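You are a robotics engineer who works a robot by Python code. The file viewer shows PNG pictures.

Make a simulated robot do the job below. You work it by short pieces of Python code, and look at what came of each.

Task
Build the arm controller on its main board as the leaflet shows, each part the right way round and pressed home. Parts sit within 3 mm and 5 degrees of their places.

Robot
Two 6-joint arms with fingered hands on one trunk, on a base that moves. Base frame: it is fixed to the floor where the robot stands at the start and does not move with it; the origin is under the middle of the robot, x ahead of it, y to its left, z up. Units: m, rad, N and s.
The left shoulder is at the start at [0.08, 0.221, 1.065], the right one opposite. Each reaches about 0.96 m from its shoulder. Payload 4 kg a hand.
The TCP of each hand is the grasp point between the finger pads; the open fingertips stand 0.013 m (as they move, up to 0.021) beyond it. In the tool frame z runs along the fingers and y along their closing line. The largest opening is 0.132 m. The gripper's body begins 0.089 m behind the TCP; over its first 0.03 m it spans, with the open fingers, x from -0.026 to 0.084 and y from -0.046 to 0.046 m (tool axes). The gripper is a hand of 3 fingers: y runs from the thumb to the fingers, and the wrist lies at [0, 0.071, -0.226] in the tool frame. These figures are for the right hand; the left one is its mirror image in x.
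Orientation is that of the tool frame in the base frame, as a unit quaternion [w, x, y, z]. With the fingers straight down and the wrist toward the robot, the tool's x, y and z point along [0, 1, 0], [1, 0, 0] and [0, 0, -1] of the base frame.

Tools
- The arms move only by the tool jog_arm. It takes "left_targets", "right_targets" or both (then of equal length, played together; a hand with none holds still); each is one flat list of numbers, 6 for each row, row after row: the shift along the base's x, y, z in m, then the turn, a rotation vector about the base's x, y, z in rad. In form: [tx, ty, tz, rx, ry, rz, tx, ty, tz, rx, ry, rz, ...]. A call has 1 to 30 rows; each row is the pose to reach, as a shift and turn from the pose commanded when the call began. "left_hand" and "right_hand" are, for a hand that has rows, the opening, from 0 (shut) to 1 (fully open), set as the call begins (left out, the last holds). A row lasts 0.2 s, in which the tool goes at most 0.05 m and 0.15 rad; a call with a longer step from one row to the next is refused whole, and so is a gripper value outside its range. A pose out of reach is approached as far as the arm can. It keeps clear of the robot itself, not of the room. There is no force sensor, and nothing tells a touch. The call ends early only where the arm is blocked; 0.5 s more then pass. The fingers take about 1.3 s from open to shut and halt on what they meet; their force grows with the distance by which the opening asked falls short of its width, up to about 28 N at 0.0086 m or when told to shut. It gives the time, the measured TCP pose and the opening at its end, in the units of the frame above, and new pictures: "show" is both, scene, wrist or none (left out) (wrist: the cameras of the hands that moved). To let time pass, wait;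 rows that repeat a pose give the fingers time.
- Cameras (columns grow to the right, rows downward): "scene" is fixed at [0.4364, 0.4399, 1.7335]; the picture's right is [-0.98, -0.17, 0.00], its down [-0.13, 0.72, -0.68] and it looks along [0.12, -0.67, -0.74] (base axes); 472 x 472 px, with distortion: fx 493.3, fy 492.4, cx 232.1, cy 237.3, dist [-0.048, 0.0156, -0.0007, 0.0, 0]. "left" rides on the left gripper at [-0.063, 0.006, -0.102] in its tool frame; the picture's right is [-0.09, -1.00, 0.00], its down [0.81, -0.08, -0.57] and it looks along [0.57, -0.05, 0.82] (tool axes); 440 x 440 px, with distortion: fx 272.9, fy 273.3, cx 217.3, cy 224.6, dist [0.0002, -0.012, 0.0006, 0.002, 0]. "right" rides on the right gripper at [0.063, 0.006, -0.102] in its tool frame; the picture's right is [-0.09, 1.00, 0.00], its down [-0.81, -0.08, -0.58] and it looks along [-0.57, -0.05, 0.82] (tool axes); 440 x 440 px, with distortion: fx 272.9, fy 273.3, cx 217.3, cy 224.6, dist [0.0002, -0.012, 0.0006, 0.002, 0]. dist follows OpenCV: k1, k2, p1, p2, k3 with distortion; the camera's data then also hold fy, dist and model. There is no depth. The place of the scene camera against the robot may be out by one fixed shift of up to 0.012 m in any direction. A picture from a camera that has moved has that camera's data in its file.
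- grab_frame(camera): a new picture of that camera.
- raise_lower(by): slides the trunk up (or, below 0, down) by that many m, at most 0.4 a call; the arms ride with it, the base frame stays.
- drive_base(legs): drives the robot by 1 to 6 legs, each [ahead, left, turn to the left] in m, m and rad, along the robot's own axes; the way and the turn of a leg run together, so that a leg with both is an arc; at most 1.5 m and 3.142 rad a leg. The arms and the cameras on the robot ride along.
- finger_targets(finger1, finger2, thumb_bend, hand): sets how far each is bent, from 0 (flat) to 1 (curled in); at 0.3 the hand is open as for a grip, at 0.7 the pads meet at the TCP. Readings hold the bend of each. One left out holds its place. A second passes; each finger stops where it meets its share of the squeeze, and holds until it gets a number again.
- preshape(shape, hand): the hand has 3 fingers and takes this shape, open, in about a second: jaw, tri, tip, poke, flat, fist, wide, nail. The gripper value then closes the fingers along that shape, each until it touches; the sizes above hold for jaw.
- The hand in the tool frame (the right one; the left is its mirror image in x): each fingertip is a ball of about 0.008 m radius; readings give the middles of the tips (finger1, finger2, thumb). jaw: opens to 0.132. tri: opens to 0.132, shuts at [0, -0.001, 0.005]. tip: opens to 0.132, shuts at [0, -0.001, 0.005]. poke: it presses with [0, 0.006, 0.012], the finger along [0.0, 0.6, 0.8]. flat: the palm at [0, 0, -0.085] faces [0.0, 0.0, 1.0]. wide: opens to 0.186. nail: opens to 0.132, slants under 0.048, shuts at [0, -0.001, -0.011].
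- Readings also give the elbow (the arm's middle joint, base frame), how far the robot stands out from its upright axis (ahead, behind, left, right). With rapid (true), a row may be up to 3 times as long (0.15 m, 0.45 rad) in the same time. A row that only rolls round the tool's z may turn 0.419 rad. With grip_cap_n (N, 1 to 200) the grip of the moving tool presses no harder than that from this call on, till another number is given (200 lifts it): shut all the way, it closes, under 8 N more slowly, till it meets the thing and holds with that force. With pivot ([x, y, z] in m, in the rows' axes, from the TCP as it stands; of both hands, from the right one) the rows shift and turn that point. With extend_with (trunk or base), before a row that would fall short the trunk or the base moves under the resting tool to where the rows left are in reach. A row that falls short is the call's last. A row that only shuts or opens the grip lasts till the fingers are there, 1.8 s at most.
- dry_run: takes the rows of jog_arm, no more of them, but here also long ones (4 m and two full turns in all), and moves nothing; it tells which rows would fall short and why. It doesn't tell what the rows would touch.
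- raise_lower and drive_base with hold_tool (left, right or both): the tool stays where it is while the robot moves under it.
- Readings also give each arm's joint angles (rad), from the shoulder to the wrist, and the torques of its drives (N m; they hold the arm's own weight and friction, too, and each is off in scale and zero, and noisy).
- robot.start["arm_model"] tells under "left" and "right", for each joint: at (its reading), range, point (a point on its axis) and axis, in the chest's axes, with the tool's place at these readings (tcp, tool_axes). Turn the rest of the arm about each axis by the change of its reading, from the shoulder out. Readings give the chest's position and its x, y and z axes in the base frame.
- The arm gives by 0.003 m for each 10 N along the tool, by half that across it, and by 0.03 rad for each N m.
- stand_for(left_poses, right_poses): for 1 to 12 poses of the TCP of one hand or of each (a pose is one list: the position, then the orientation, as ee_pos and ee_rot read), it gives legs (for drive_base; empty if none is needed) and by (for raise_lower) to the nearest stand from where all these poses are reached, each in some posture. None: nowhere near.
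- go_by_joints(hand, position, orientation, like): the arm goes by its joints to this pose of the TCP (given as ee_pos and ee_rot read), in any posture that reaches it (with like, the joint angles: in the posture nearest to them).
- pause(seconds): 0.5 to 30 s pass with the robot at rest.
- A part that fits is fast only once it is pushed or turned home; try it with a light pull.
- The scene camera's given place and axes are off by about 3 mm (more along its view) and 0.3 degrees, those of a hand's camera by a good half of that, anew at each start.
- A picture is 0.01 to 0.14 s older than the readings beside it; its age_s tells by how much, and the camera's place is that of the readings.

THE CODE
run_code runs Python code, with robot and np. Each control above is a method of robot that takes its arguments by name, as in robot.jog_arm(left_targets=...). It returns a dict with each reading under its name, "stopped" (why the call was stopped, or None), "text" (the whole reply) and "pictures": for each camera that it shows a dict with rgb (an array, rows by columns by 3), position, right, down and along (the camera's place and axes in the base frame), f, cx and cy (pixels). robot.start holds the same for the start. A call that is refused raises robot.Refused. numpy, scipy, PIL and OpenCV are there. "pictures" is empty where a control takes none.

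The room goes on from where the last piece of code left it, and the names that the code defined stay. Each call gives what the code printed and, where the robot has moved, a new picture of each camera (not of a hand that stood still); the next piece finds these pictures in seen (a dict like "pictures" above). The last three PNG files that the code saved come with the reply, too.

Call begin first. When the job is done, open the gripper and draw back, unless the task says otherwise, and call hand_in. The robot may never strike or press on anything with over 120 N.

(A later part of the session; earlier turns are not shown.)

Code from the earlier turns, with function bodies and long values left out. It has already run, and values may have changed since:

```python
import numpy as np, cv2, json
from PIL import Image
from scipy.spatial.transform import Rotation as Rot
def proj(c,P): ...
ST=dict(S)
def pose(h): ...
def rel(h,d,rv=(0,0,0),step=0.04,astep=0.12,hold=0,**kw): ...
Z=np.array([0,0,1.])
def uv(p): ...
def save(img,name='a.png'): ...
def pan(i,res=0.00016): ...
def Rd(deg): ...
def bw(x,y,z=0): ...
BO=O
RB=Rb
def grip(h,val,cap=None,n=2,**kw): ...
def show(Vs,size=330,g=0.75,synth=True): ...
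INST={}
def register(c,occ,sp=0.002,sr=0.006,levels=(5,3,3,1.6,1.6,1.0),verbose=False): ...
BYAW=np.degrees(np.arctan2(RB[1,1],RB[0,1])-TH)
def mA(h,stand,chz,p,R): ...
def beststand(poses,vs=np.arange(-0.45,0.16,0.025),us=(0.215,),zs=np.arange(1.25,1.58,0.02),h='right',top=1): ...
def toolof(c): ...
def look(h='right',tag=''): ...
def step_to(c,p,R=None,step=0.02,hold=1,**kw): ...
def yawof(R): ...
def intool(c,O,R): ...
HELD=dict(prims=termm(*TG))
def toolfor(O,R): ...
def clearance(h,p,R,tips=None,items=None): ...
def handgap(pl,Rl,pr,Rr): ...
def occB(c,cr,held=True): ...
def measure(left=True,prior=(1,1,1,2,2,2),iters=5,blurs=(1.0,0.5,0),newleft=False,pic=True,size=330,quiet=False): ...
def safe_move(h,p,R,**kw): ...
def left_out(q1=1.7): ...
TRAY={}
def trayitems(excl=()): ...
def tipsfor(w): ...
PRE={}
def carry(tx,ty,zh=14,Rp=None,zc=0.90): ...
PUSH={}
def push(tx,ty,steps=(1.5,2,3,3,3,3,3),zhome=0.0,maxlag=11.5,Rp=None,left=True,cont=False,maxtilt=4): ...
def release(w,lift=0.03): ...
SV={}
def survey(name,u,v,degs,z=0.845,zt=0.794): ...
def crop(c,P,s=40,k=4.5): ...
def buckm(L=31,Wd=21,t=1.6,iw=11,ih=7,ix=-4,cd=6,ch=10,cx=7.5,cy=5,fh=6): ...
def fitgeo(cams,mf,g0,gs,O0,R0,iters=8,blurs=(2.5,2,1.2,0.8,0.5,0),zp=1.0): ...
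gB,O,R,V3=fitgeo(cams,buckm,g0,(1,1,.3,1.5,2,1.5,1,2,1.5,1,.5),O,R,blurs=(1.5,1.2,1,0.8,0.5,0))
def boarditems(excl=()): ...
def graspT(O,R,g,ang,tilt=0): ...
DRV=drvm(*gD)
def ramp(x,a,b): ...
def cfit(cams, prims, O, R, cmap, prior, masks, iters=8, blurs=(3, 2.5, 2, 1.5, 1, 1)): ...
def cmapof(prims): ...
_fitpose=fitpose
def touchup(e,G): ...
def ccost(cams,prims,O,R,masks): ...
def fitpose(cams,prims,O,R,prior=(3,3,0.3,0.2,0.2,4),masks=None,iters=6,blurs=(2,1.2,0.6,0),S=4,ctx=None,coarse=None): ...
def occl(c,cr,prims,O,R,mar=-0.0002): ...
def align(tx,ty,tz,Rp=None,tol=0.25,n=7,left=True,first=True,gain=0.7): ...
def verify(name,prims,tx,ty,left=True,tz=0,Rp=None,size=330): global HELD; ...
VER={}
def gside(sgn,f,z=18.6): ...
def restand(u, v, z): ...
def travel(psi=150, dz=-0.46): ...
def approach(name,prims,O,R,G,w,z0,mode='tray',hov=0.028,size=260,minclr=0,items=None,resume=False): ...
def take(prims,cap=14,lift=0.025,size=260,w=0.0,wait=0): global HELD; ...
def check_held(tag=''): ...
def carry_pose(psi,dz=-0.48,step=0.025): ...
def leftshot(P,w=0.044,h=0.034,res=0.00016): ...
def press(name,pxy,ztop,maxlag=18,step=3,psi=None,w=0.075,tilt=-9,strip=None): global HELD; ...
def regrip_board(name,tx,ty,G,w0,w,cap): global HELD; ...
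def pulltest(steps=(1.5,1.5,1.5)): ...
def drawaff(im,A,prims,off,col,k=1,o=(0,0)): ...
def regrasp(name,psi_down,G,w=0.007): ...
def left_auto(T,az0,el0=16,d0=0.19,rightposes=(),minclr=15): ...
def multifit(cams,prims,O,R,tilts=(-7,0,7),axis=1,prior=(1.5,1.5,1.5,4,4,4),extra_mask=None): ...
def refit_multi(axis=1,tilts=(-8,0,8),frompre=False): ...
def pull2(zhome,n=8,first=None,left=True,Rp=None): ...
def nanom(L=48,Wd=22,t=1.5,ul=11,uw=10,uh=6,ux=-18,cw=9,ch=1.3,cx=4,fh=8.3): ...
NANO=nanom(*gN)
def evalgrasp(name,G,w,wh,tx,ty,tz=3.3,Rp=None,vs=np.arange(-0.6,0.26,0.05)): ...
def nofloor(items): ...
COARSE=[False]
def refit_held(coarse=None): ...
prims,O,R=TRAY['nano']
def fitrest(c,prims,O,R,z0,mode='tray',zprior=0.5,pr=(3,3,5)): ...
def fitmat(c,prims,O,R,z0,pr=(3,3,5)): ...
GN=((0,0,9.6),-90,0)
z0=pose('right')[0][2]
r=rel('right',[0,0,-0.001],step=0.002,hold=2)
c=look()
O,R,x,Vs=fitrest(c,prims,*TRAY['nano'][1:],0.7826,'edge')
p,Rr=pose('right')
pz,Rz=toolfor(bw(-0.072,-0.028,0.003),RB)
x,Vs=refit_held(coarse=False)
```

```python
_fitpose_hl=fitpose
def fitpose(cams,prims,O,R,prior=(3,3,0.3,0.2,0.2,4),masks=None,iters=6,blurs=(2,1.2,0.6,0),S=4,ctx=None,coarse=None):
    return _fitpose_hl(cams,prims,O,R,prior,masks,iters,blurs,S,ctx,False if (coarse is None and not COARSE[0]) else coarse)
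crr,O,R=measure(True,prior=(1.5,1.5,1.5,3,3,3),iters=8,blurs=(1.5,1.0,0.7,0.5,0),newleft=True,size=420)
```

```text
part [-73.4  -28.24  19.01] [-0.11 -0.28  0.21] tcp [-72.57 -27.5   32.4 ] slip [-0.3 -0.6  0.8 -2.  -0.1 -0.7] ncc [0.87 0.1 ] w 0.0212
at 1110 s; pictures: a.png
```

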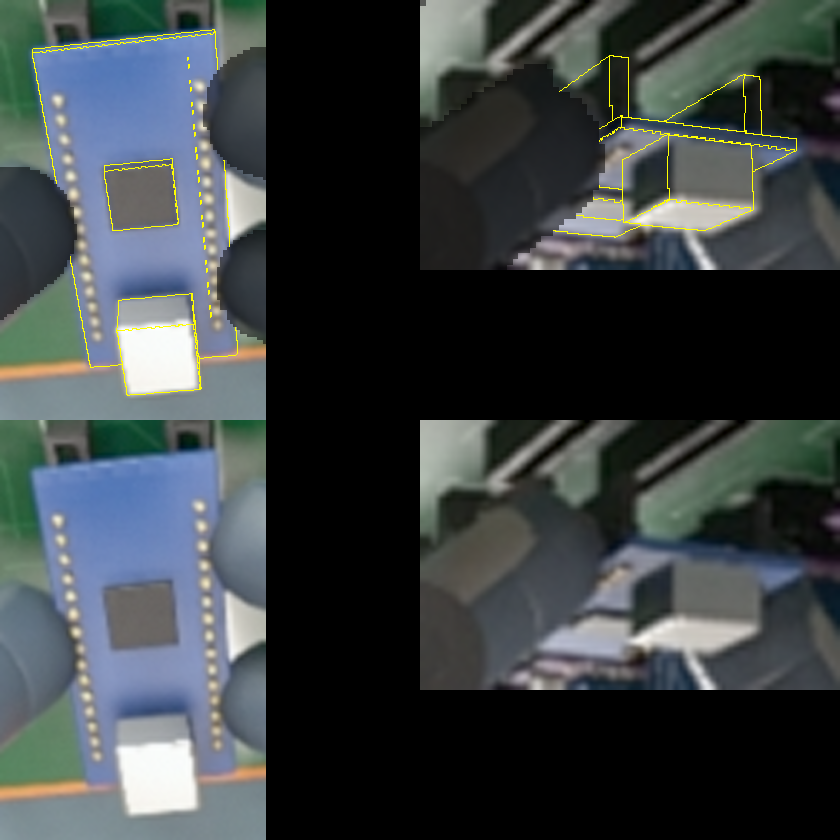

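```python
pz,Rz=toolfor(bw(-0.072,-0.028,0.003),RB)
left_auto(bw(-0.072,-0.028,0.012),52,20,0.2,rightposes=[(pz,Rz)])
crr,O,R=measure(True,prior=(1.5,1.5,1.5,3,3,3),iters=8,blurs=(1.5,1.0,0.7,0.5,0),newleft=True,size=420)
```

```text
left view 52 20 0.21500000000000002
left clr (37.4, 'fix:mat', 3) [np.float64(51.0), np.float64(56.5)]
part [-72.8  -28.59  19.78] [-1.2  -0.49  0.5 ] tcp [-72.48 -27.56  32.38] slip [-0.6 -0.2  0.8  0.5  1.   0.3] ncc [0.87 0.65] w 0.0212
at 1113 s; pictures: scene, left, a.png
```

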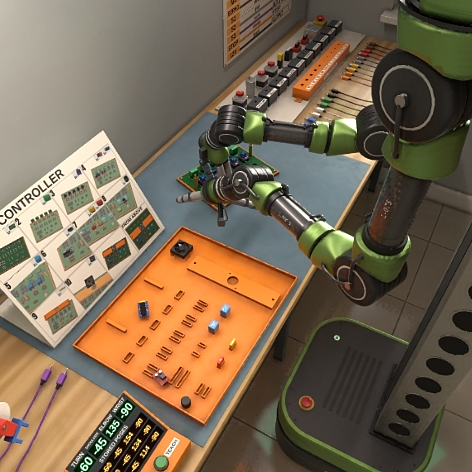

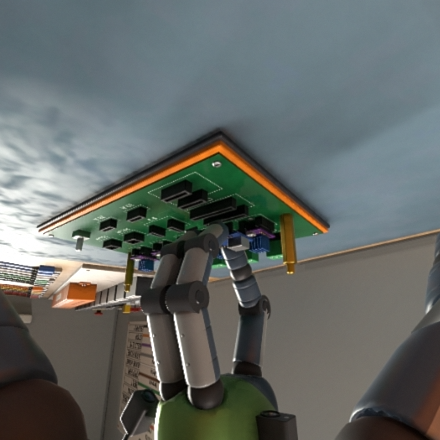

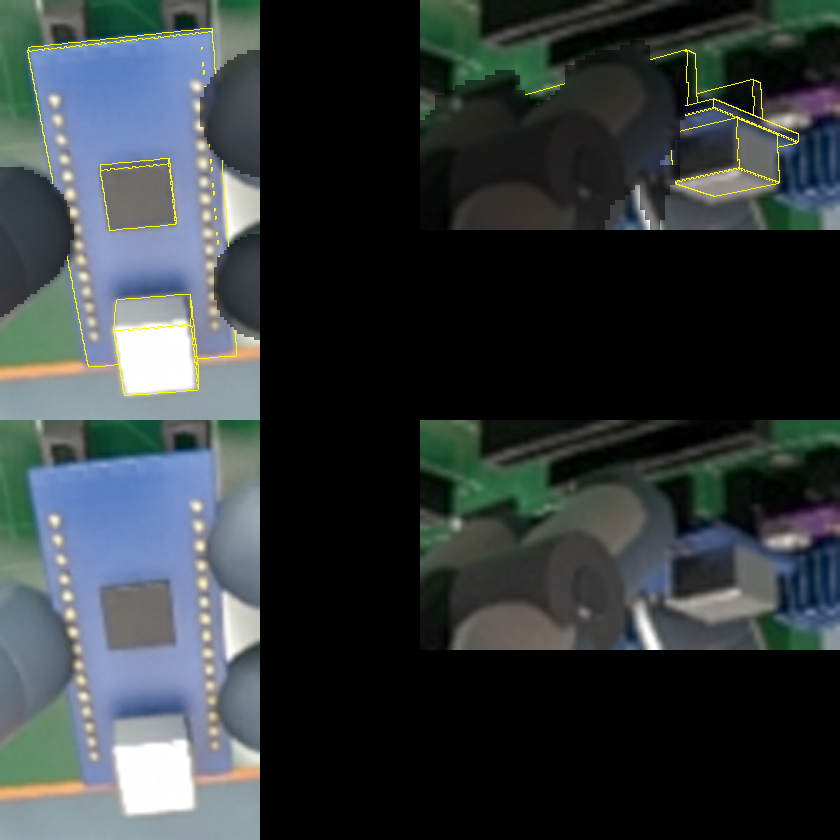

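```python
ok=align(-72,-28,11.5,first=False,n=6); print(ok)
pz,Rz=toolfor(bw(-0.072,-0.028,0.0033),RB); print(clearance('right',pz,Rz),clearance('right',pz+Z*0.002,Rz),clearance('right',pz+Z*0.002,Rz,tips=tipsfor(0.026)))
```

```text
part [-72.71 -28.6   19.85] [-1.25 -0.48  0.5 ] tcp [-72.48 -27.56  32.38] slip [-0.1 -0.1  0.1  0.   0.  -0. ] ncc [0.87 0.68] w 0.0212
part [-71.16 -28.34  11.43] [-0.15 -0.3  -0.1 ] tcp [-71.02 -27.5   23.65] slip [-0.2 -0.2  0.3 -0.3  0.1 -0.1] ncc [0.85 0.16] w 0.0212
part [-72.24 -28.2   11.7 ] [ 0.05 -0.29 -0.11] tcp [-72.08 -27.39  23.93] slip [ 0.   0.   0.  -0.1 -0.2 -0. ] ncc [0.88 0.53] w 0.0212
True
(-2.7, 'fix:scpua', 0) (-1.7, 'fix:scpua', 0) (-0.4, 'fix:soledb', 3)
at 1115 s; pictures: scene, right, a.png
```

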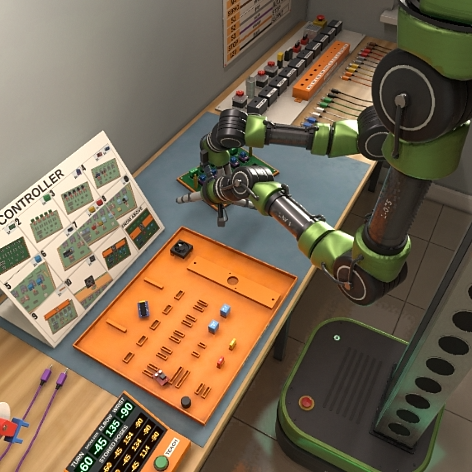

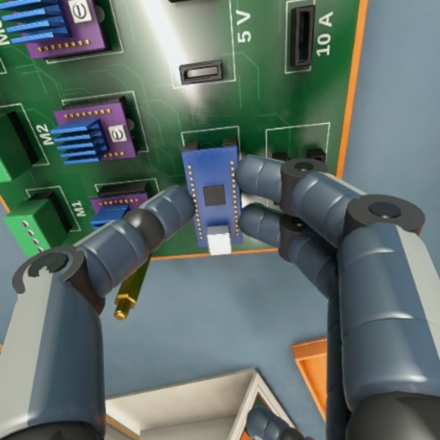

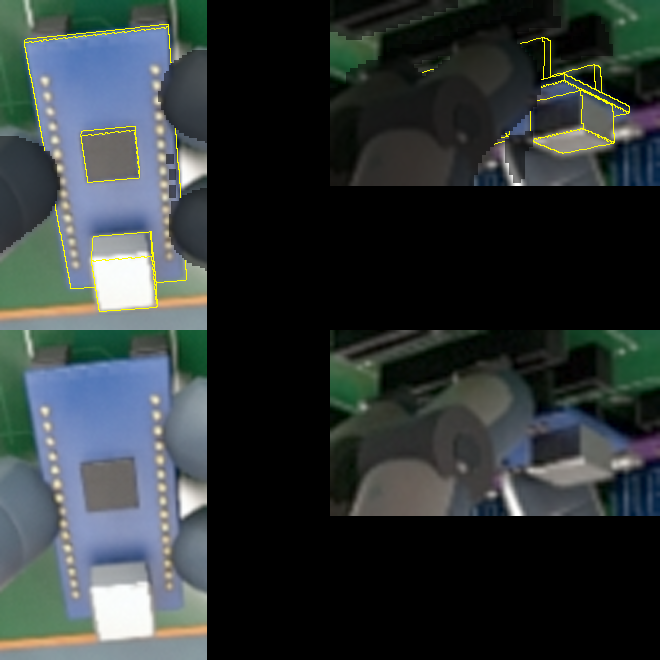

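```python
print(push(-72,-28,steps=(1.8,1.5,1.5,1.3),zhome=3.3,maxlag=3.0))
```

```text
push part [-72.17 -28.14  11.38] [ 0.1 -0.2 -0.2] tcp z 23.6 lag 1.5 w 0.0212 tq 10.72 5.67
  push part [-72.06 -27.49   9.57] [ 0.5 -0.7 -0.3] tcp z 21.8 lag 1.1 w 0.0212 tq 11.07 5.19
  push part [-72.25 -28.01   8.09] [ 0.4 -0.3 -0.2] tcp z 20.3 lag 1.2 w 0.0212 tq 10.73 5.95
  push part [-71.83 -28.18   6.72] [ 0.6 -0.1 -0.2] tcp z 19.0 lag 1.2 w 0.0212 tq 10.74 5.74
False
at 1117 s; pictures: scene, right, a.png
```

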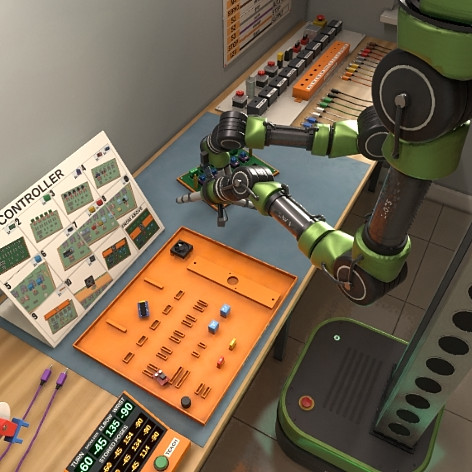

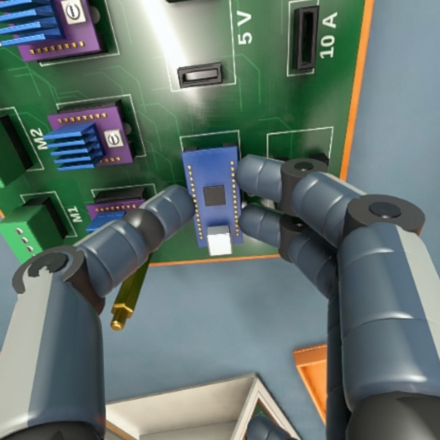

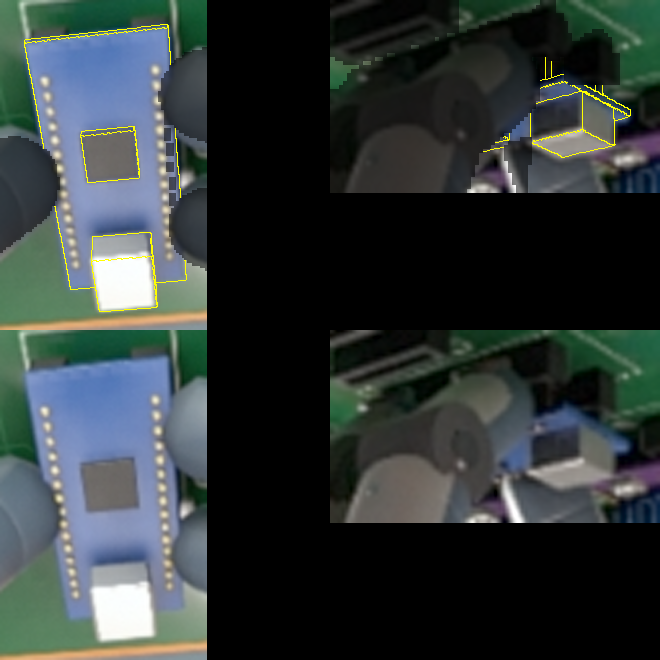

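```python
PUSH['lag']=0
release(0.0255); b,a=verify('nano',NANO,-72,-28,tz=4.5,size=420)
```

```text
nano seat [-71.85 -28.58   3.8 ] [-2.23 -0.62  0.5 ] ncc [0.88 0.63]
at 1120 s; pictures: scene, right, a.png
```

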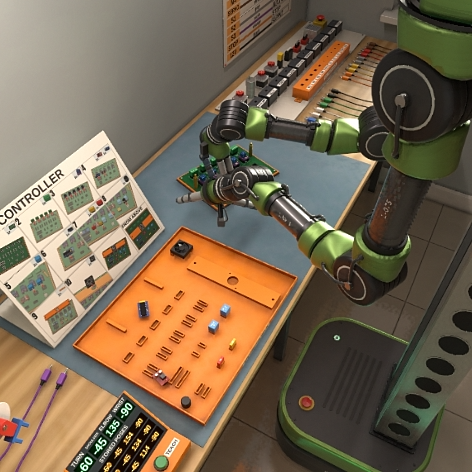

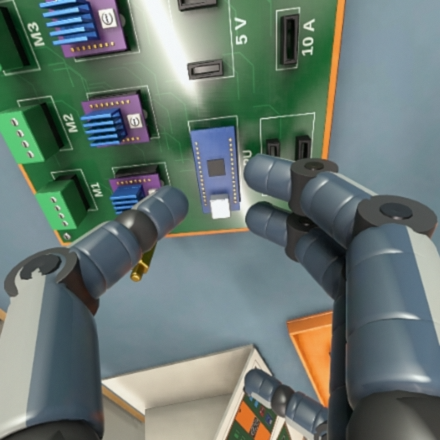

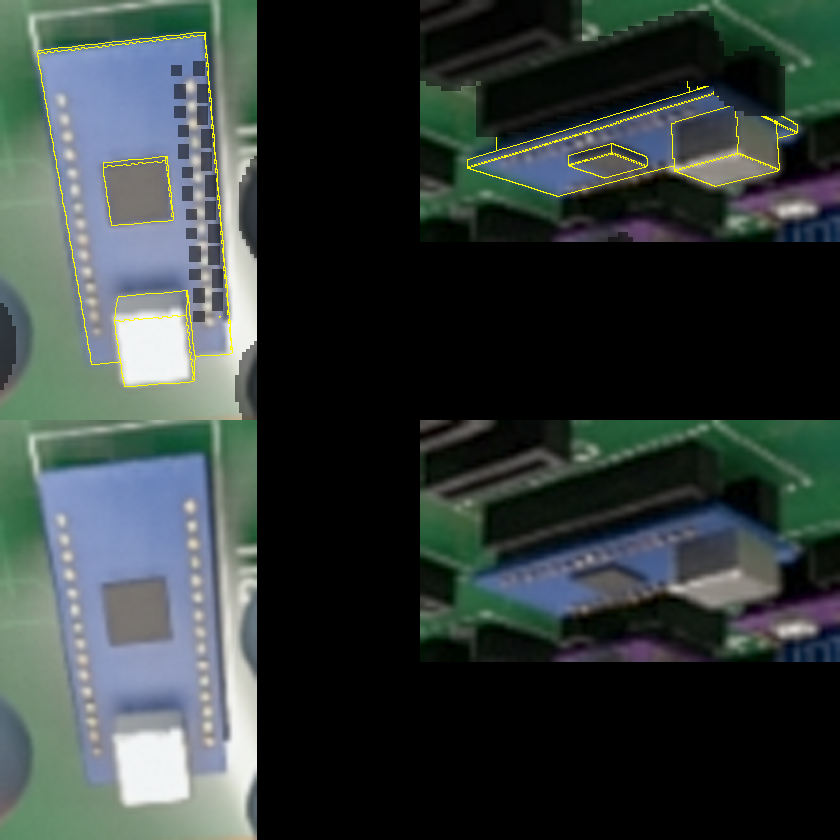

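```python
press('nano',np.array([-68,-28]),13.8,maxlag=16)
b,a=verify('nano',NANO,-72,-28,tz=3.0,size=420)
```

```text
press clr (2.9, 'fix:scpub', 13) 17.7
  press lag/dz/torque 1.0/0.4/8.3 3.9/0.2/7.6 6.4/-0.3/5.1 9.2/-0.4/4.3 11.5/-1.2/2.5 14.5/-1.2/2.2 16.7/-2.0/1.1
nano seat [-71.74 -27.95   3.73] [ 0.44 -0.28 -0.38] ncc [0.82 0.72]
at 1133 s; pictures: scene, right, a.png
```

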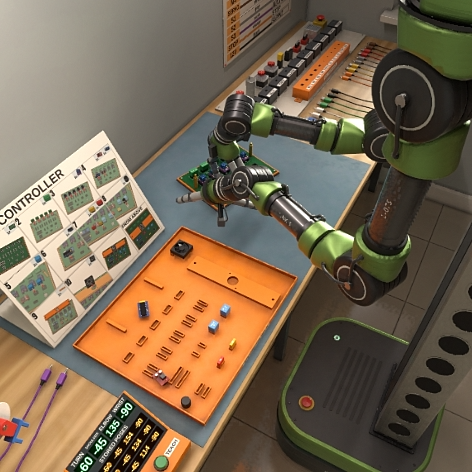

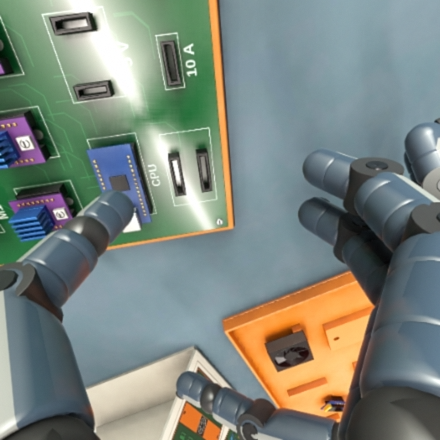

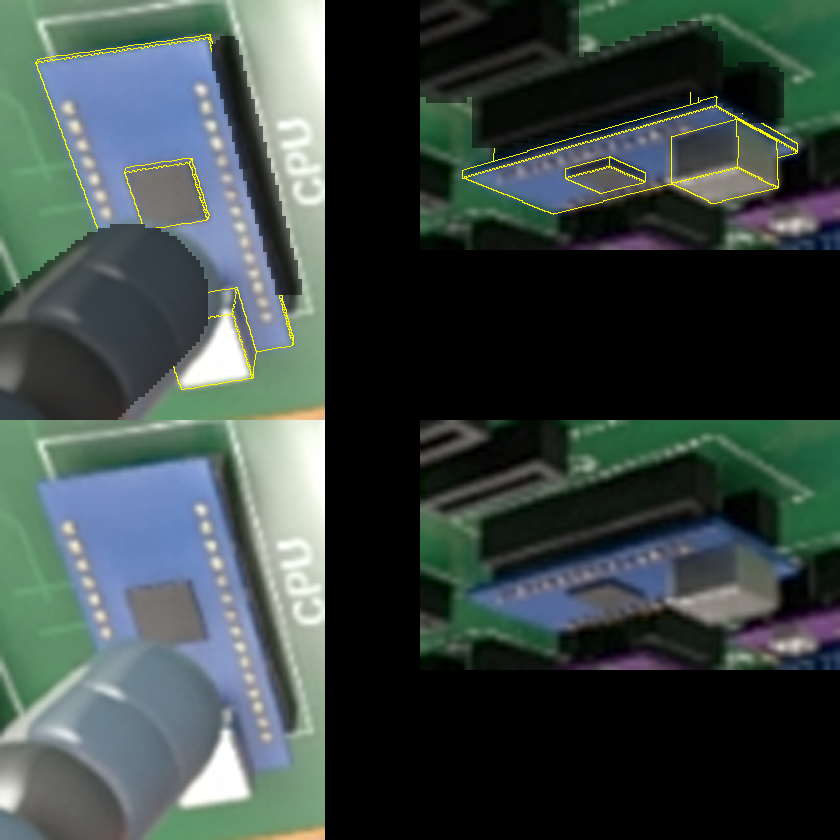

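```python
Image.fromarray(pan(6,0.00008)[250:1100,100:1350]).save('b.png'); Image.fromarray(pan(7,0.00008)[250:1100,0:1350]).save('c.png')
```

```text
at 1133 s; pictures: b.png, c.png
```

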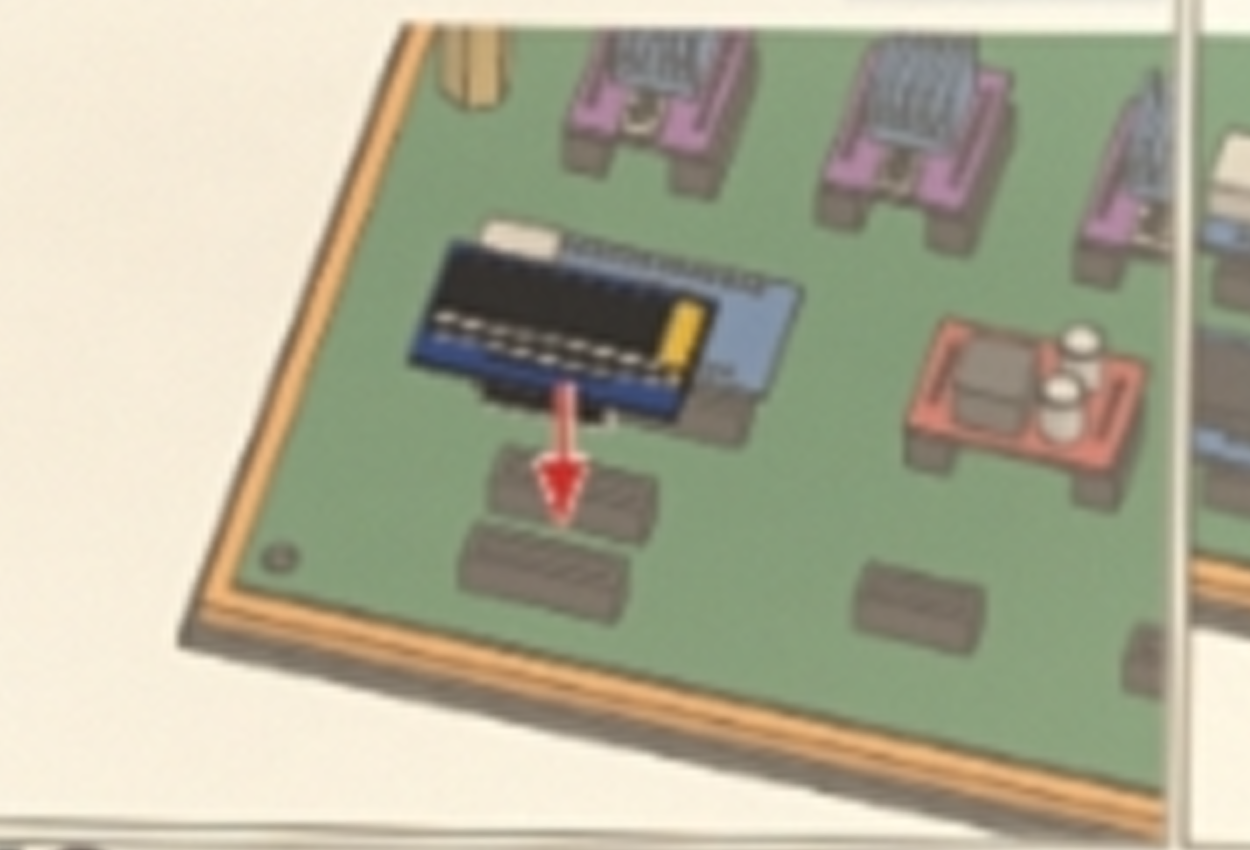

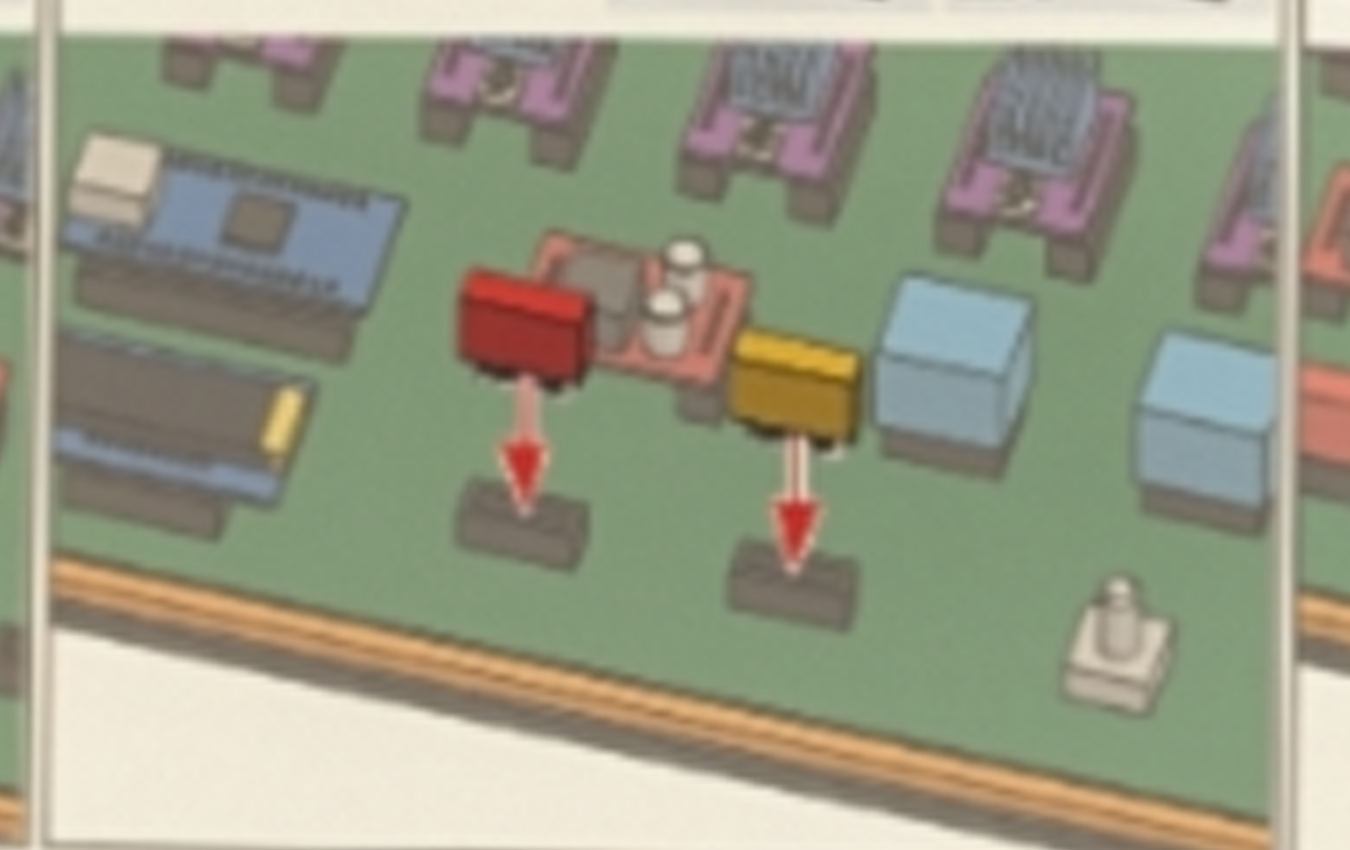

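```python
im7=pan(7,0.00008)[250:1100,0:1350].astype(np.float32)
import matplotlib
```

```text
Traceback (most recent call last):
  File "code186", line 3, in <module>
    import matplotlib
ModuleNotFoundError: No module named 'matplotlib'
at 1133 s; pictures: none, as the robot has not moved
```

```python
im7=pan(7,0.00008)[250:1100,0:1350].astype(np.float32)
def prof(im,x0,x1,yc,h=60,sl=0.223):
    xs=np.arange(x0,x1,1.0); ys=np.arange(-h,h,0.5)
    X,Y=np.meshgrid(xs,ys); Y=Y+yc+(X-(x0+x1)/2)*sl
    s=cv2.remap(im,X.astype(np.float32),Y.astype(np.float32),cv2.INTER_CUBIC); return ys,s.mean(1),s
canv=[]
for nm,(x0,x1,yc) in dict(nano=(110,330,300),oled=(80,205,490),fuse1=(480,565,530),fuse2=(750,835,590),relay=(895,985,420)).items():
    ys,m,s=prof(im7,x0,x1,yc,h=70); g=m.mean(1)
    mins=[(float(ys[i]),round(float(g[i]))) for i in range(6,len(g)-6) if g[i]==g[i-6:i+7].min()]
    print(nm,mins)
    pic=np.full((len(ys),260,3),255,np.uint8); pic[:,:70]=np.clip((m[:,None,:]-60)*2,0,255)
    for ch,col in enumerate(((255,0,0),(0,160,0),(0,0,255))): cv2.polylines(pic,[np.c_[70+(m[:,ch]-70)*1.4,np.arange(len(ys))].astype(np.int32)],False,col,1)
    for y in range(0,len(ys),20): pic[y,60:76]=0
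    canv.append(cv2.resize(pic,None,fx=1,fy=3,interpolation=cv2.INTER_NEAREST))
save(np.hstack(canv))
```

```text
nano [(-61.5, 134), (-36.0, 112), (-12.0, 99), (32.0, 106)]
oled [(-65.5, 102), (-46.5, 103), (-8.5, 103), (29.0, 107), (56.5, 136)]
fuse1 [(-31.0, 111), (-7.5, 101), (26.0, 105), (54.5, 134)]
fuse2 [(-32.0, 110), (-9.5, 102), (25.0, 106), (53.0, 134)]
relay [(-53.0, 132), (-25.5, 152), (25.0, 106), (43.0, 104)]
at 1133 s; pictures: a.png
```

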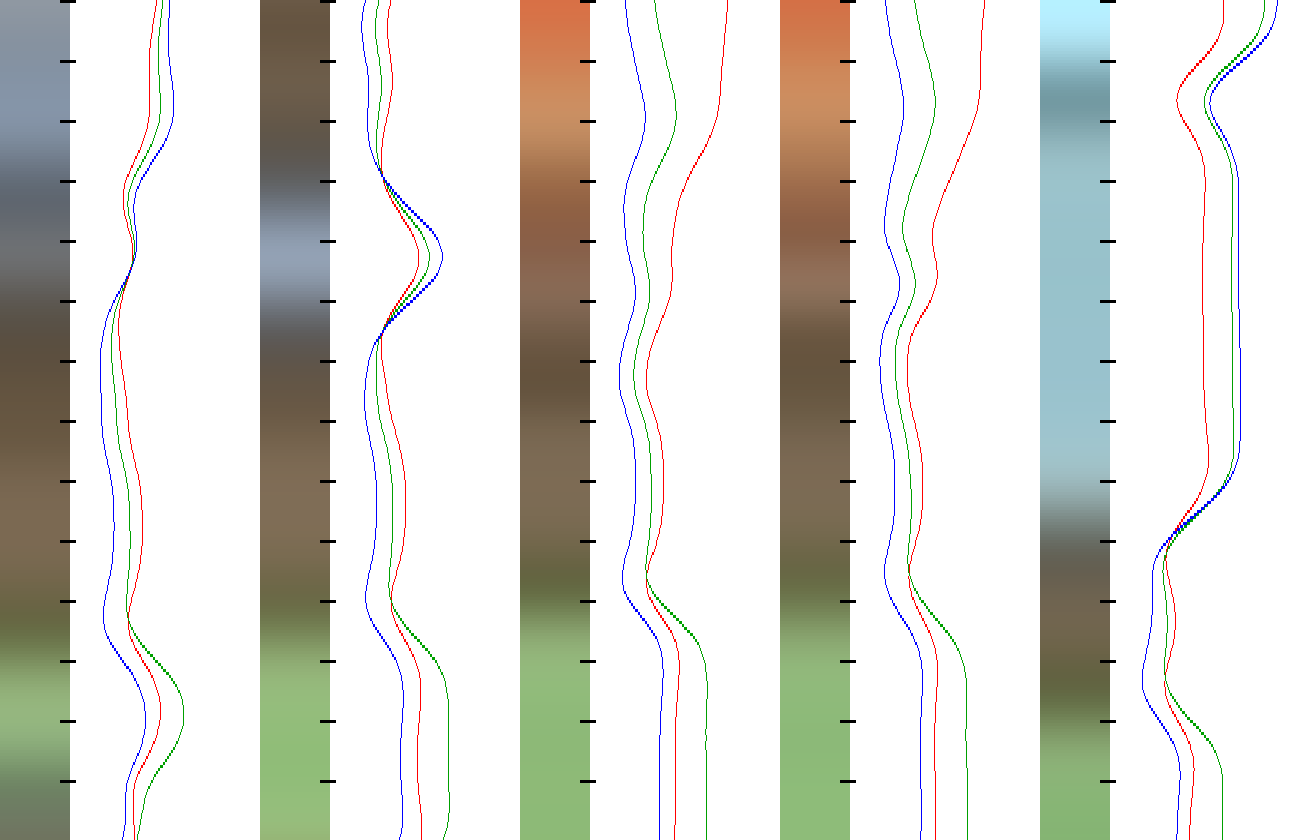

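```python
def lcrop(P,cl=None,s=(26,22),k=7):
    cl=cl or look('left'); x,y=np.round(proj(VER['cams'][1],P[None])[0]).astype(int)
    return cl['rgb'][y-s[1]:y+s[1],x-s[0]:x+s[0]][::-1,::-1].astype(np.float32)
def bright(im,k=5,top=110): return cv2.resize((np.clip(im/top,0,1)**0.65*255).astype(np.uint8),None,fx=k,fy=k,interpolation=cv2.INTER_CUBIC)
def hardpress(name,pxy,ztop,maxlag=30,step=3,psi=None,w=0.075,tilt=-9,P=None):
    global HELD
    HELD={}; frames=[]
    grip('right',w/0.132,cap=200,n=3); tip=np.array(ST['right_fingertips'][2])+np.array([0,-0.002,0.009])
    Rt=Rd(BYAW+180 if psi is None else psi)@Rot.from_rotvec([np.radians(tilt),0,0]).as_matrix(); pt=bw(pxy[0]/1e3,pxy[1]/1e3,ztop/1e3)-Rt@tip
    cl=clearance('right',pt-Z*0.004,Rt,items=boarditems([name])); print('press clr',cl,handgap(*pose('left'),pt,Rt)); assert cl[0]>1.0 and handgap(*pose('left'),pt,Rt)>10
    p=pose('right')[0]; safe_move('right',np.r_[pt[:2],max(p[2],pt[2]+0.03)],Rt); safe_move('right',pt+Z*0.008,Rt,step=0.01,hold=1)
    def tcp():
        cr=look('right'); crr,n1=register(cr,occB(cr,cr),levels=(5,3,1.6,1.6)); return crr
    crr=tcp(); step_to(crr,pt+Z*0.002,Rt,step=0.004); crr=tcp(); cmd=(RB.T@(toolof(crr)[0]-BO))[2]*1000; z0=(RB.T@(pt-BO))[2]*1000; lag=0; zl=None; tot=np.zeros(3)
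    frames.append(look('left'))
    while lag<maxlag-step/2 and cmd>z0-maxlag-10:
        r=rel('right',[0,0,-step*1e-3],step=0.002,hold=1); cmd-=step; crr=tcp(); p,Rr=toolof(crr); tz=(RB.T@(p-BO))[2]*1000; lag=tz-cmd
        tp=RB.T@(p+Rr@(np.array(r['right_fingertips'][2])+[0,-0.002,0.009])-BO)*1000
        print('  lag %.1f dz %.1f tq %.1f'%(lag,tz-z0,r['right_joint torques'][1]),'thumb',np.round(tp,1),r['stopped']); frames.append(look('left'))
        if r['stopped'] or np.hypot(*(tp[:2]-pxy))>4.5 or (zl is not None and lag>6 and zl-tz>2.0): print('stop'); break
        zl=tz
    rel('right',[0,0,(lag+22)*1e-3],step=0.006,hold=1); frames.append(look('left'))
    return frames
fr=hardpress('D2',np.array([-40,20.5]),26,maxlag=30)
P=bw(-0.04,0.018,0.014)
save(np.hstack([bright(lcrop(P,fr[i])) for i in (0,3,len(fr)//2+1,-2,-1)]))
```

```text
press clr (13.3, 'fix:sD1a', 13) 66.1
  lag 0.7 dz 0.3 tq 9.0 thumb [-40.3  20.3  26.7] None
  lag 3.5 dz 0.1 tq 8.1 thumb [-40.4  20.5  27. ] None
  lag 5.6 dz -0.8 tq 6.7 thumb [-40.5  20.3  26.4] None
  lag 8.4 dz -1.0 tq 4.3 thumb [-40.3  19.   26.7] None
  lag 11.1 dz -1.3 tq 3.4 thumb [-40.3  19.1  27. ] None
  lag 13.8 dz -1.6 tq 2.6 thumb [-40.3  19.   27. ] None
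  lag 15.8 dz -2.6 tq 1.1 thumb [-40.3  19.1  26.4] None
  lag 18.6 dz -2.8 tq 0.5 thumb [-40.3  19.3  26.5] None
  lag 21.5 dz -2.9 tq -1.1 thumb [-40.4  19.3  26.8] None
  lag 24.3 dz -3.1 tq -3.1 thumb [-40.4  20.   26.9] None
  lag 26.4 dz -4.0 tq -3.9 thumb [-40.4  20.   26.4] None
STOPPED: stopped in row 3 (right hand): the arm was blocked; the commanded pose is now the measured one
  lag 22.9 dz -10.5 tq 10.0 thumb [-42.8  47.4  20.3] stopped in row 3 (right hand): the arm was blocked; the commanded pose is now the measured one
stop
at 1150 s; pictures: scene, right, a.png
```

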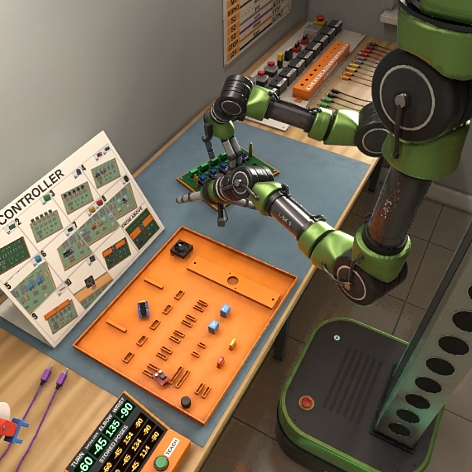

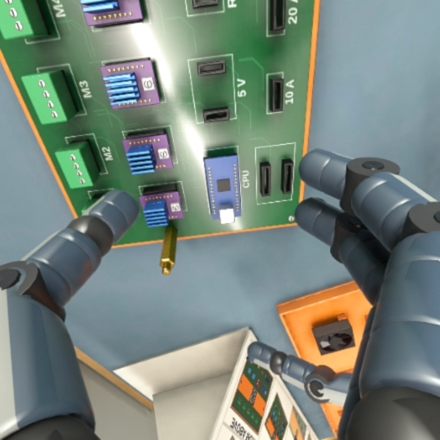

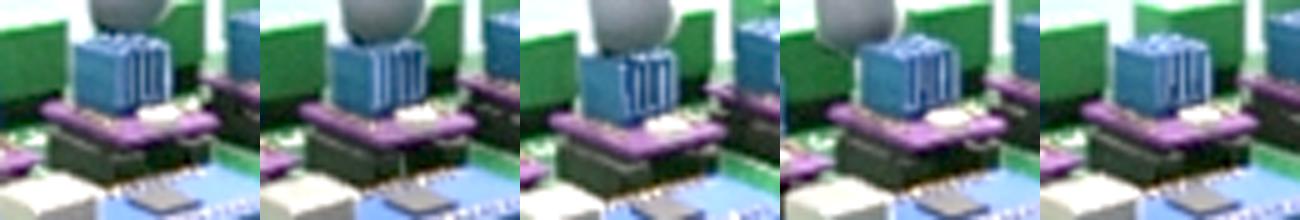

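```python
print({k:np.round(v[1]*1000,1) for k,v in INST.items()})
b,a=verify('D2',DRV,-40,18,tz=3.3); VsD=Image.open('a.png').copy(); VsD.save('b.png')
b,a=verify('T2',INST['T2'][0],-40,62,tz=0.3)
c0=look('right'); c1=VER['cams'][0]; print('board shift seen by arm',np.round(uv(c0['position']-c1['position'])*1000,1))
```

```text
{'T5': array([80. , 62. ,  0.3]), 'T4': array([40. , 62. ,  0.3]), 'T3': array([ 0. , 62. ,  0.3]), 'T1': array([-80. ,  62. ,   0.3]), 'D5': array([80. , 18. ,  3.3]), 'T2': array([-40. ,  62. ,   0.3]), 'D3': array([ 0. , 18. ,  3.5]), 'D4': array([40. , 18. ,  3.5]), 'D2': array([-40. ,  18. ,   3.4]), 'D1': array([-80. ,  18. ,   3.4]), 'nano': array([-72. , -28. ,   3.7])}
D2 seat [-39.92  17.92   3.38] [ 0.25  0.35 -0.06] ncc [0.89 0.66]
T2 seat [-40.03  62.44   0.08] [1.41 0.73 0.11] ncc [0.89 0.66]
board shift seen by arm [-0.7 -0.3  1. ]
at 1150 s; pictures: b.png, a.png
```

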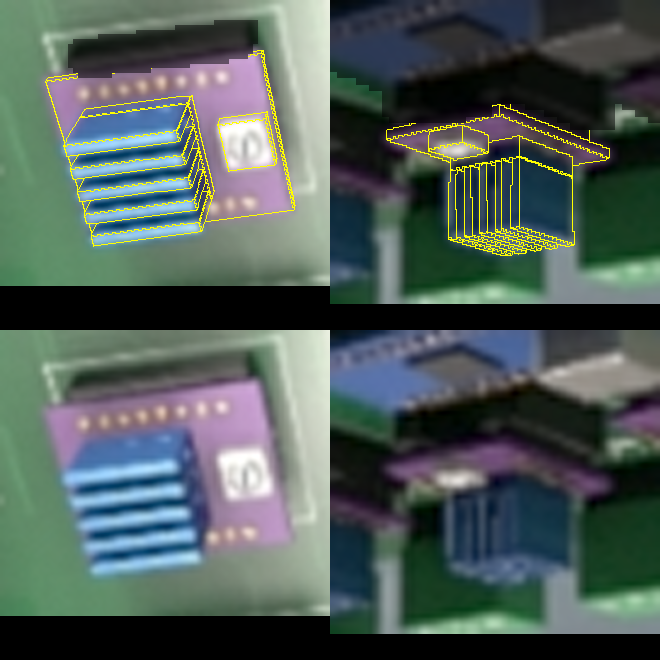

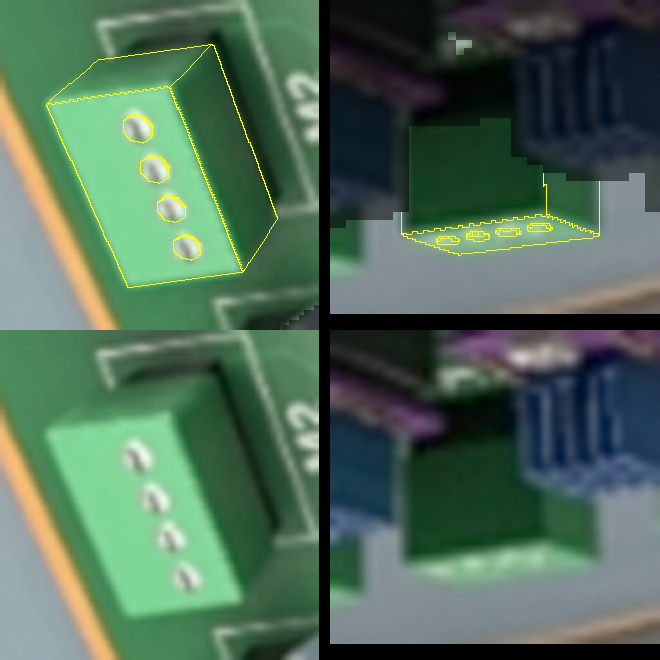

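```python
MISHAP=['thumb slid off D2 heat sink at ~30 N and bumped toward terminal M2; nothing shifted']
BUCK=buckm(*gB); prims,O,R=TRAY['buck']; TRAY['buck']=(BUCK,np.r_[O[:2],0.785],R)
_trayitems=trayitems
def evalgrasp(name,G,w,wh,tx,ty,tz=3.3,Rp=None,vs=np.arange(-0.6,0.26,0.05)):
    prims,O,R=TRAY[name]; pg,Rg=graspT(O,R,*G)
    it=nofloor(trayitems([name]))
    print(G,'tray psi %.0f'%(yawof(Rg)%360),clearance('right',pg,Rg,tips=tipsfor(w),items=it),beststand([(pg,Rg),(pg+Z*0.06,Rg)],vs[vs<0.18],zs=[1.42,1.5]))
    pb,Rb=graspT(bw(tx/1e3,ty/1e3,tz/1e3),RB if Rp is None else RB@Rp,*G)
    print('    board psi %.0f'%(yawof(Rb)%360),clearance('right',pb,Rb,tips=tipsfor(wh)),clearance('right',pb,Rb,tips=tipsfor(w)),beststand([(pb,Rb),(pb+Z*0.06,Rb)],vs[vs<-0.24],zs=[1.42,1.5]))
for ang,w in ((-90,0.022),(90,0.022),(180,0.0316),(0,0.0316)): evalgrasp('buck',((0,0,9.6),ang,0),w+0.006,w,-10,-28)
print(list(SV.keys()))
save(np.hstack([crop(c,TRAY['buck'][1]+Z*0.008,s=70,k=2.4) for c in SV['buck'][:4]]))
```

```text
((0, 0, 9.6), -90, 0) tray psi 255 (-4.9, 'tray:hC', 5) [array([0.688, 0.215, 0.15 , 1.5  ])]
    board psi 161 (2.0, 'D3:pcb', 10) (-0.5, 'D3:pcb', 10) [array([ 0.743,  0.215, -0.35 ,  1.5  ])]
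((0, 0, 9.6), 90, 0) tray psi 75 (-4.5, 'tray:wall', 0) [array([-0.046,  0.215,  0.1  ,  1.5  ])]
    board psi 341 (-3.8, 'D3:fin0', 6) (-6.7, 'D3:fin0', 6) [array([-0.029,  0.215, -0.45 ,  1.42 ])]
((0, 0, 9.6), 180, 0) tray psi 165 (-4.6, 'tray:hC', 0) [array([0.718, 0.215, 0.15 , 1.5  ])]
    board psi 71 (1.0, 'nano:pcb', 0) (-0.8, 'nano:pcb', 5) [array([ 0.176,  0.215, -0.25 ,  1.5  ])]
((0, 0, 9.6), 0, 0) tray psi 345 (-5.9, 'tray:hD', 5) [array([0.225, 0.215, 0.05 , 1.5  ])]
    board psi 251 (1.8, 'fix:sbuckb', 5) (0.4, 'nano:pcb', 10) [array([ 0.737,  0.215, -0.45 ,  1.42 ])]
['oled', 'buck', 'knob', 'dv3', '_dv1', '_dv2', '_dv3', '_dv4', '_dv5', 'm', 'nano']
at 1150 s; pictures: a.png
```

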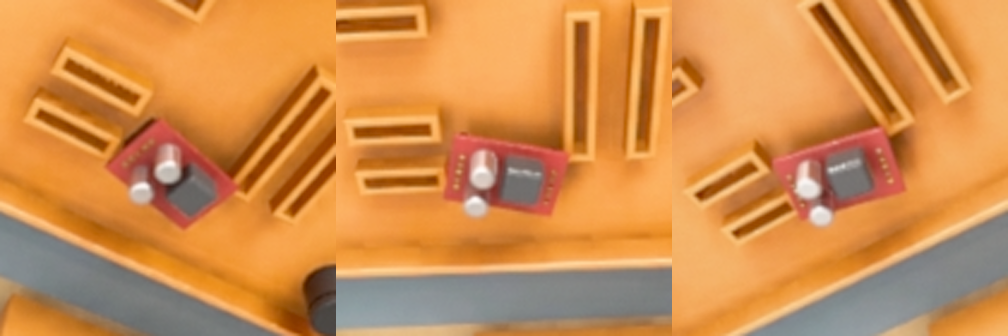

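```python
GBK=((2.1,-5.6,17.9),199.8,0); GBK1=((2.1,5.6,17.9),160.2,0)
for G in (GBK,GBK1): evalgrasp('buck',G,0.023,0.0163,-10,-28)
prims,O,R=TRAY['buck']; pg,Rg=graspT(O,R,*GBK)
for v in (0,0.05,0.1,0.15): print(v,[round(min(mA('right',(0.215,v),z,pg+Z*dz,Rg) for dz in (0,0.08)),2) for z in (1.42,1.5)])
pb,Rb=graspT(bw(-0.01,-0.028,0.0033),RB,*GBK)
for v in (-0.25,-0.275,-0.33): print(v,[round(min(mA('right',(0.215,v),z,pb+Z*dz,Rb) for dz in (0,0.08)),2) for z in (1.42,1.46,1.5)])
print(clearance('right',pg,Rg,tips=tipsfor(0.023),items=[('b',BUCK,O,R)]),clearance('right',pg,Rg,tips=tipsfor(0.0163),items=[('b',BUCK,O,R)]))
```

```text
((2.1, -5.6, 17.9), 199.8, 0) tray psi 184 (0.8, 'tray:hC', 3) [array([0.818, 0.215, 0.1  , 1.5  ])]
    board psi 91 (3.4, 'fix:sbucka', 9) (4.5, 'fix:sbucka', 9) [array([ 0.311,  0.215, -0.25 ,  1.5  ])]
((2.1, 5.6, 17.9), 160.2, 0) tray psi 145 (0.4, 'tray:wall', 8) [array([0.482, 0.215, 0.15 , 1.5  ])]
    board psi 51 (3.4, 'fix:sbucka', 3) (4.3, 'D2:pcb', 8) [array([ 0.038,  0.215, -0.25 ,  1.5  ])]
0 [0.62, np.float64(0.6)]
0.05 [0.62, np.float64(0.8)]
0.1 [0.63, 0.78]
0.15 [0.58, 0.7]
-0.25 [0.09, 0.17, 0.26]
-0.275 [0.06, 0.15, 0.24]
-0.33 [0.02, 0.11, 0.2]
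(1.4, 'b:pcb', 5) (-1.0, 'b:pcb', 9)
at 1150 s; pictures: none, as the robot has not moved
```

```python
p,Rr=pose('right'); safe_move('right',np.r_[p[:2],0.90],Rr); left_out(); travel(165)
restand(0.215,0.05,1.5)
GBK=((2.1,-5.6,18.1),199.8,0)
prims,O,R=TRAY['buck']; pg,Rg=graspT(O,R,*GBK)
grip('right',0.06/0.132,n=1)
safe_move('right',pg+Z*0.09,Rg); safe_move('right',pg+Z*0.03,Rg,hold=1)
c=look(); O1,R1,x,Vs=fitrest(c,prims,O,R,0.785,'mat',pr=(4,4,8)); print(uv(O1),yawof(R1),np.round(x,1))
O2,R2,x,sd,V2=_fitpose([c],prims,O1,R1,(2,2,2,2,2,2),[occl(c,c,prims,O1,R1)],8,(0.8,0.5,0),4); print(uv(O2),np.round(x,1))
save(show(Vs+V2,420))
```

```text
base (array([0.2105, 0.0455]), -0.319)
[0.6139 0.2057 0.7856] 73.12134111701846 [-0.  -0.6  0.6  0.   0.  -2.1]
[0.6137 0.2057 0.7861] [-0.1  0.   0.6  1.6 -0.1  0.2]
at 1169 s; pictures: scene, right, left, a.png
```

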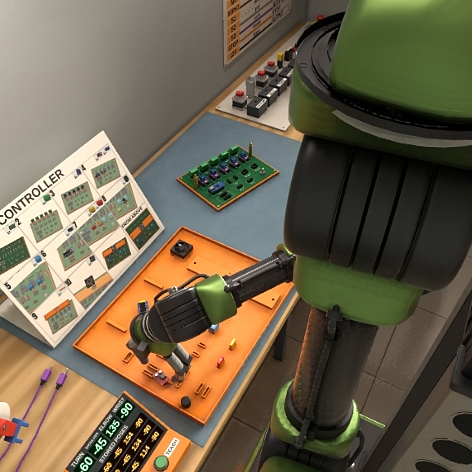

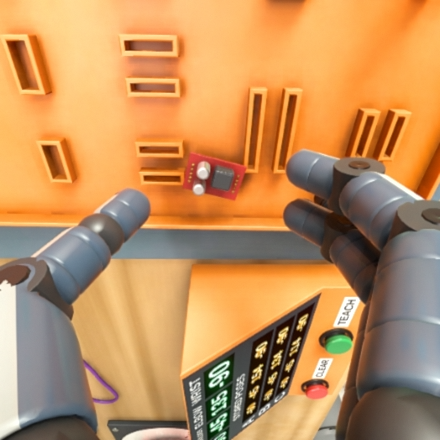

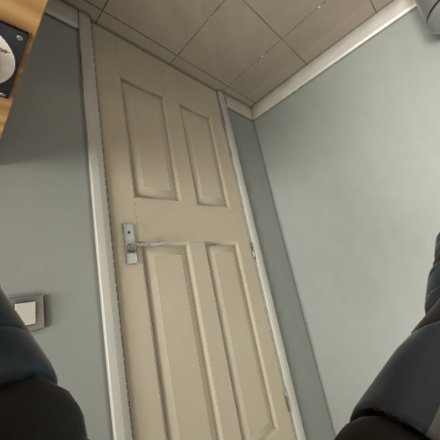

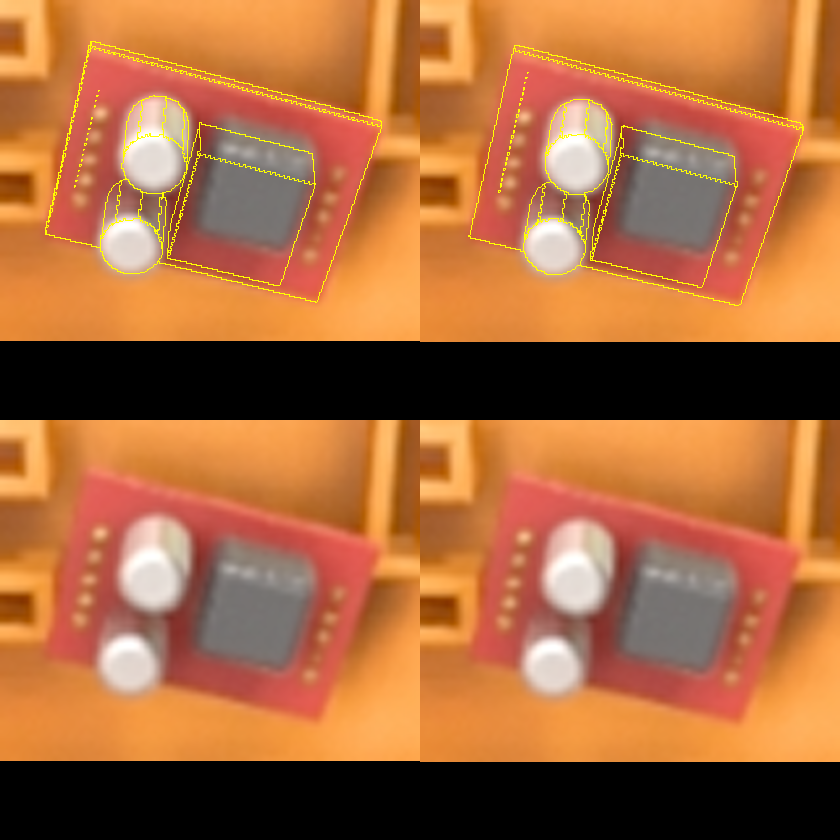

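```python
SV['buck2']=[c]; survey('buck2',0.6138,0.2057,(150,175,200),z=0.835)
cs=SV['buck2']
gB2,O,R,Vs=fitgeo(cs,buckm,(31.6,22,1.5,10.3,6,-4.5,6.2,9.9,7,4.8,8.8),(1.5,1.5,.2,1.5,1.5,1.5,1,1.5,1,1,0.3),O1,R1,iters=9,blurs=(1.2,1.0,0.8,0.5,0),zp=0.8)
save(show(Vs,330))
```

```text
[0.6139 0.2059 0.7863] 74.5 [31.75 22.78  1.36 11.67  4.77 -4.28  6.49  9.55  6.98  4.79  8.82] shifts 1.3
at 1173 s; pictures: scene, right, a.png
```

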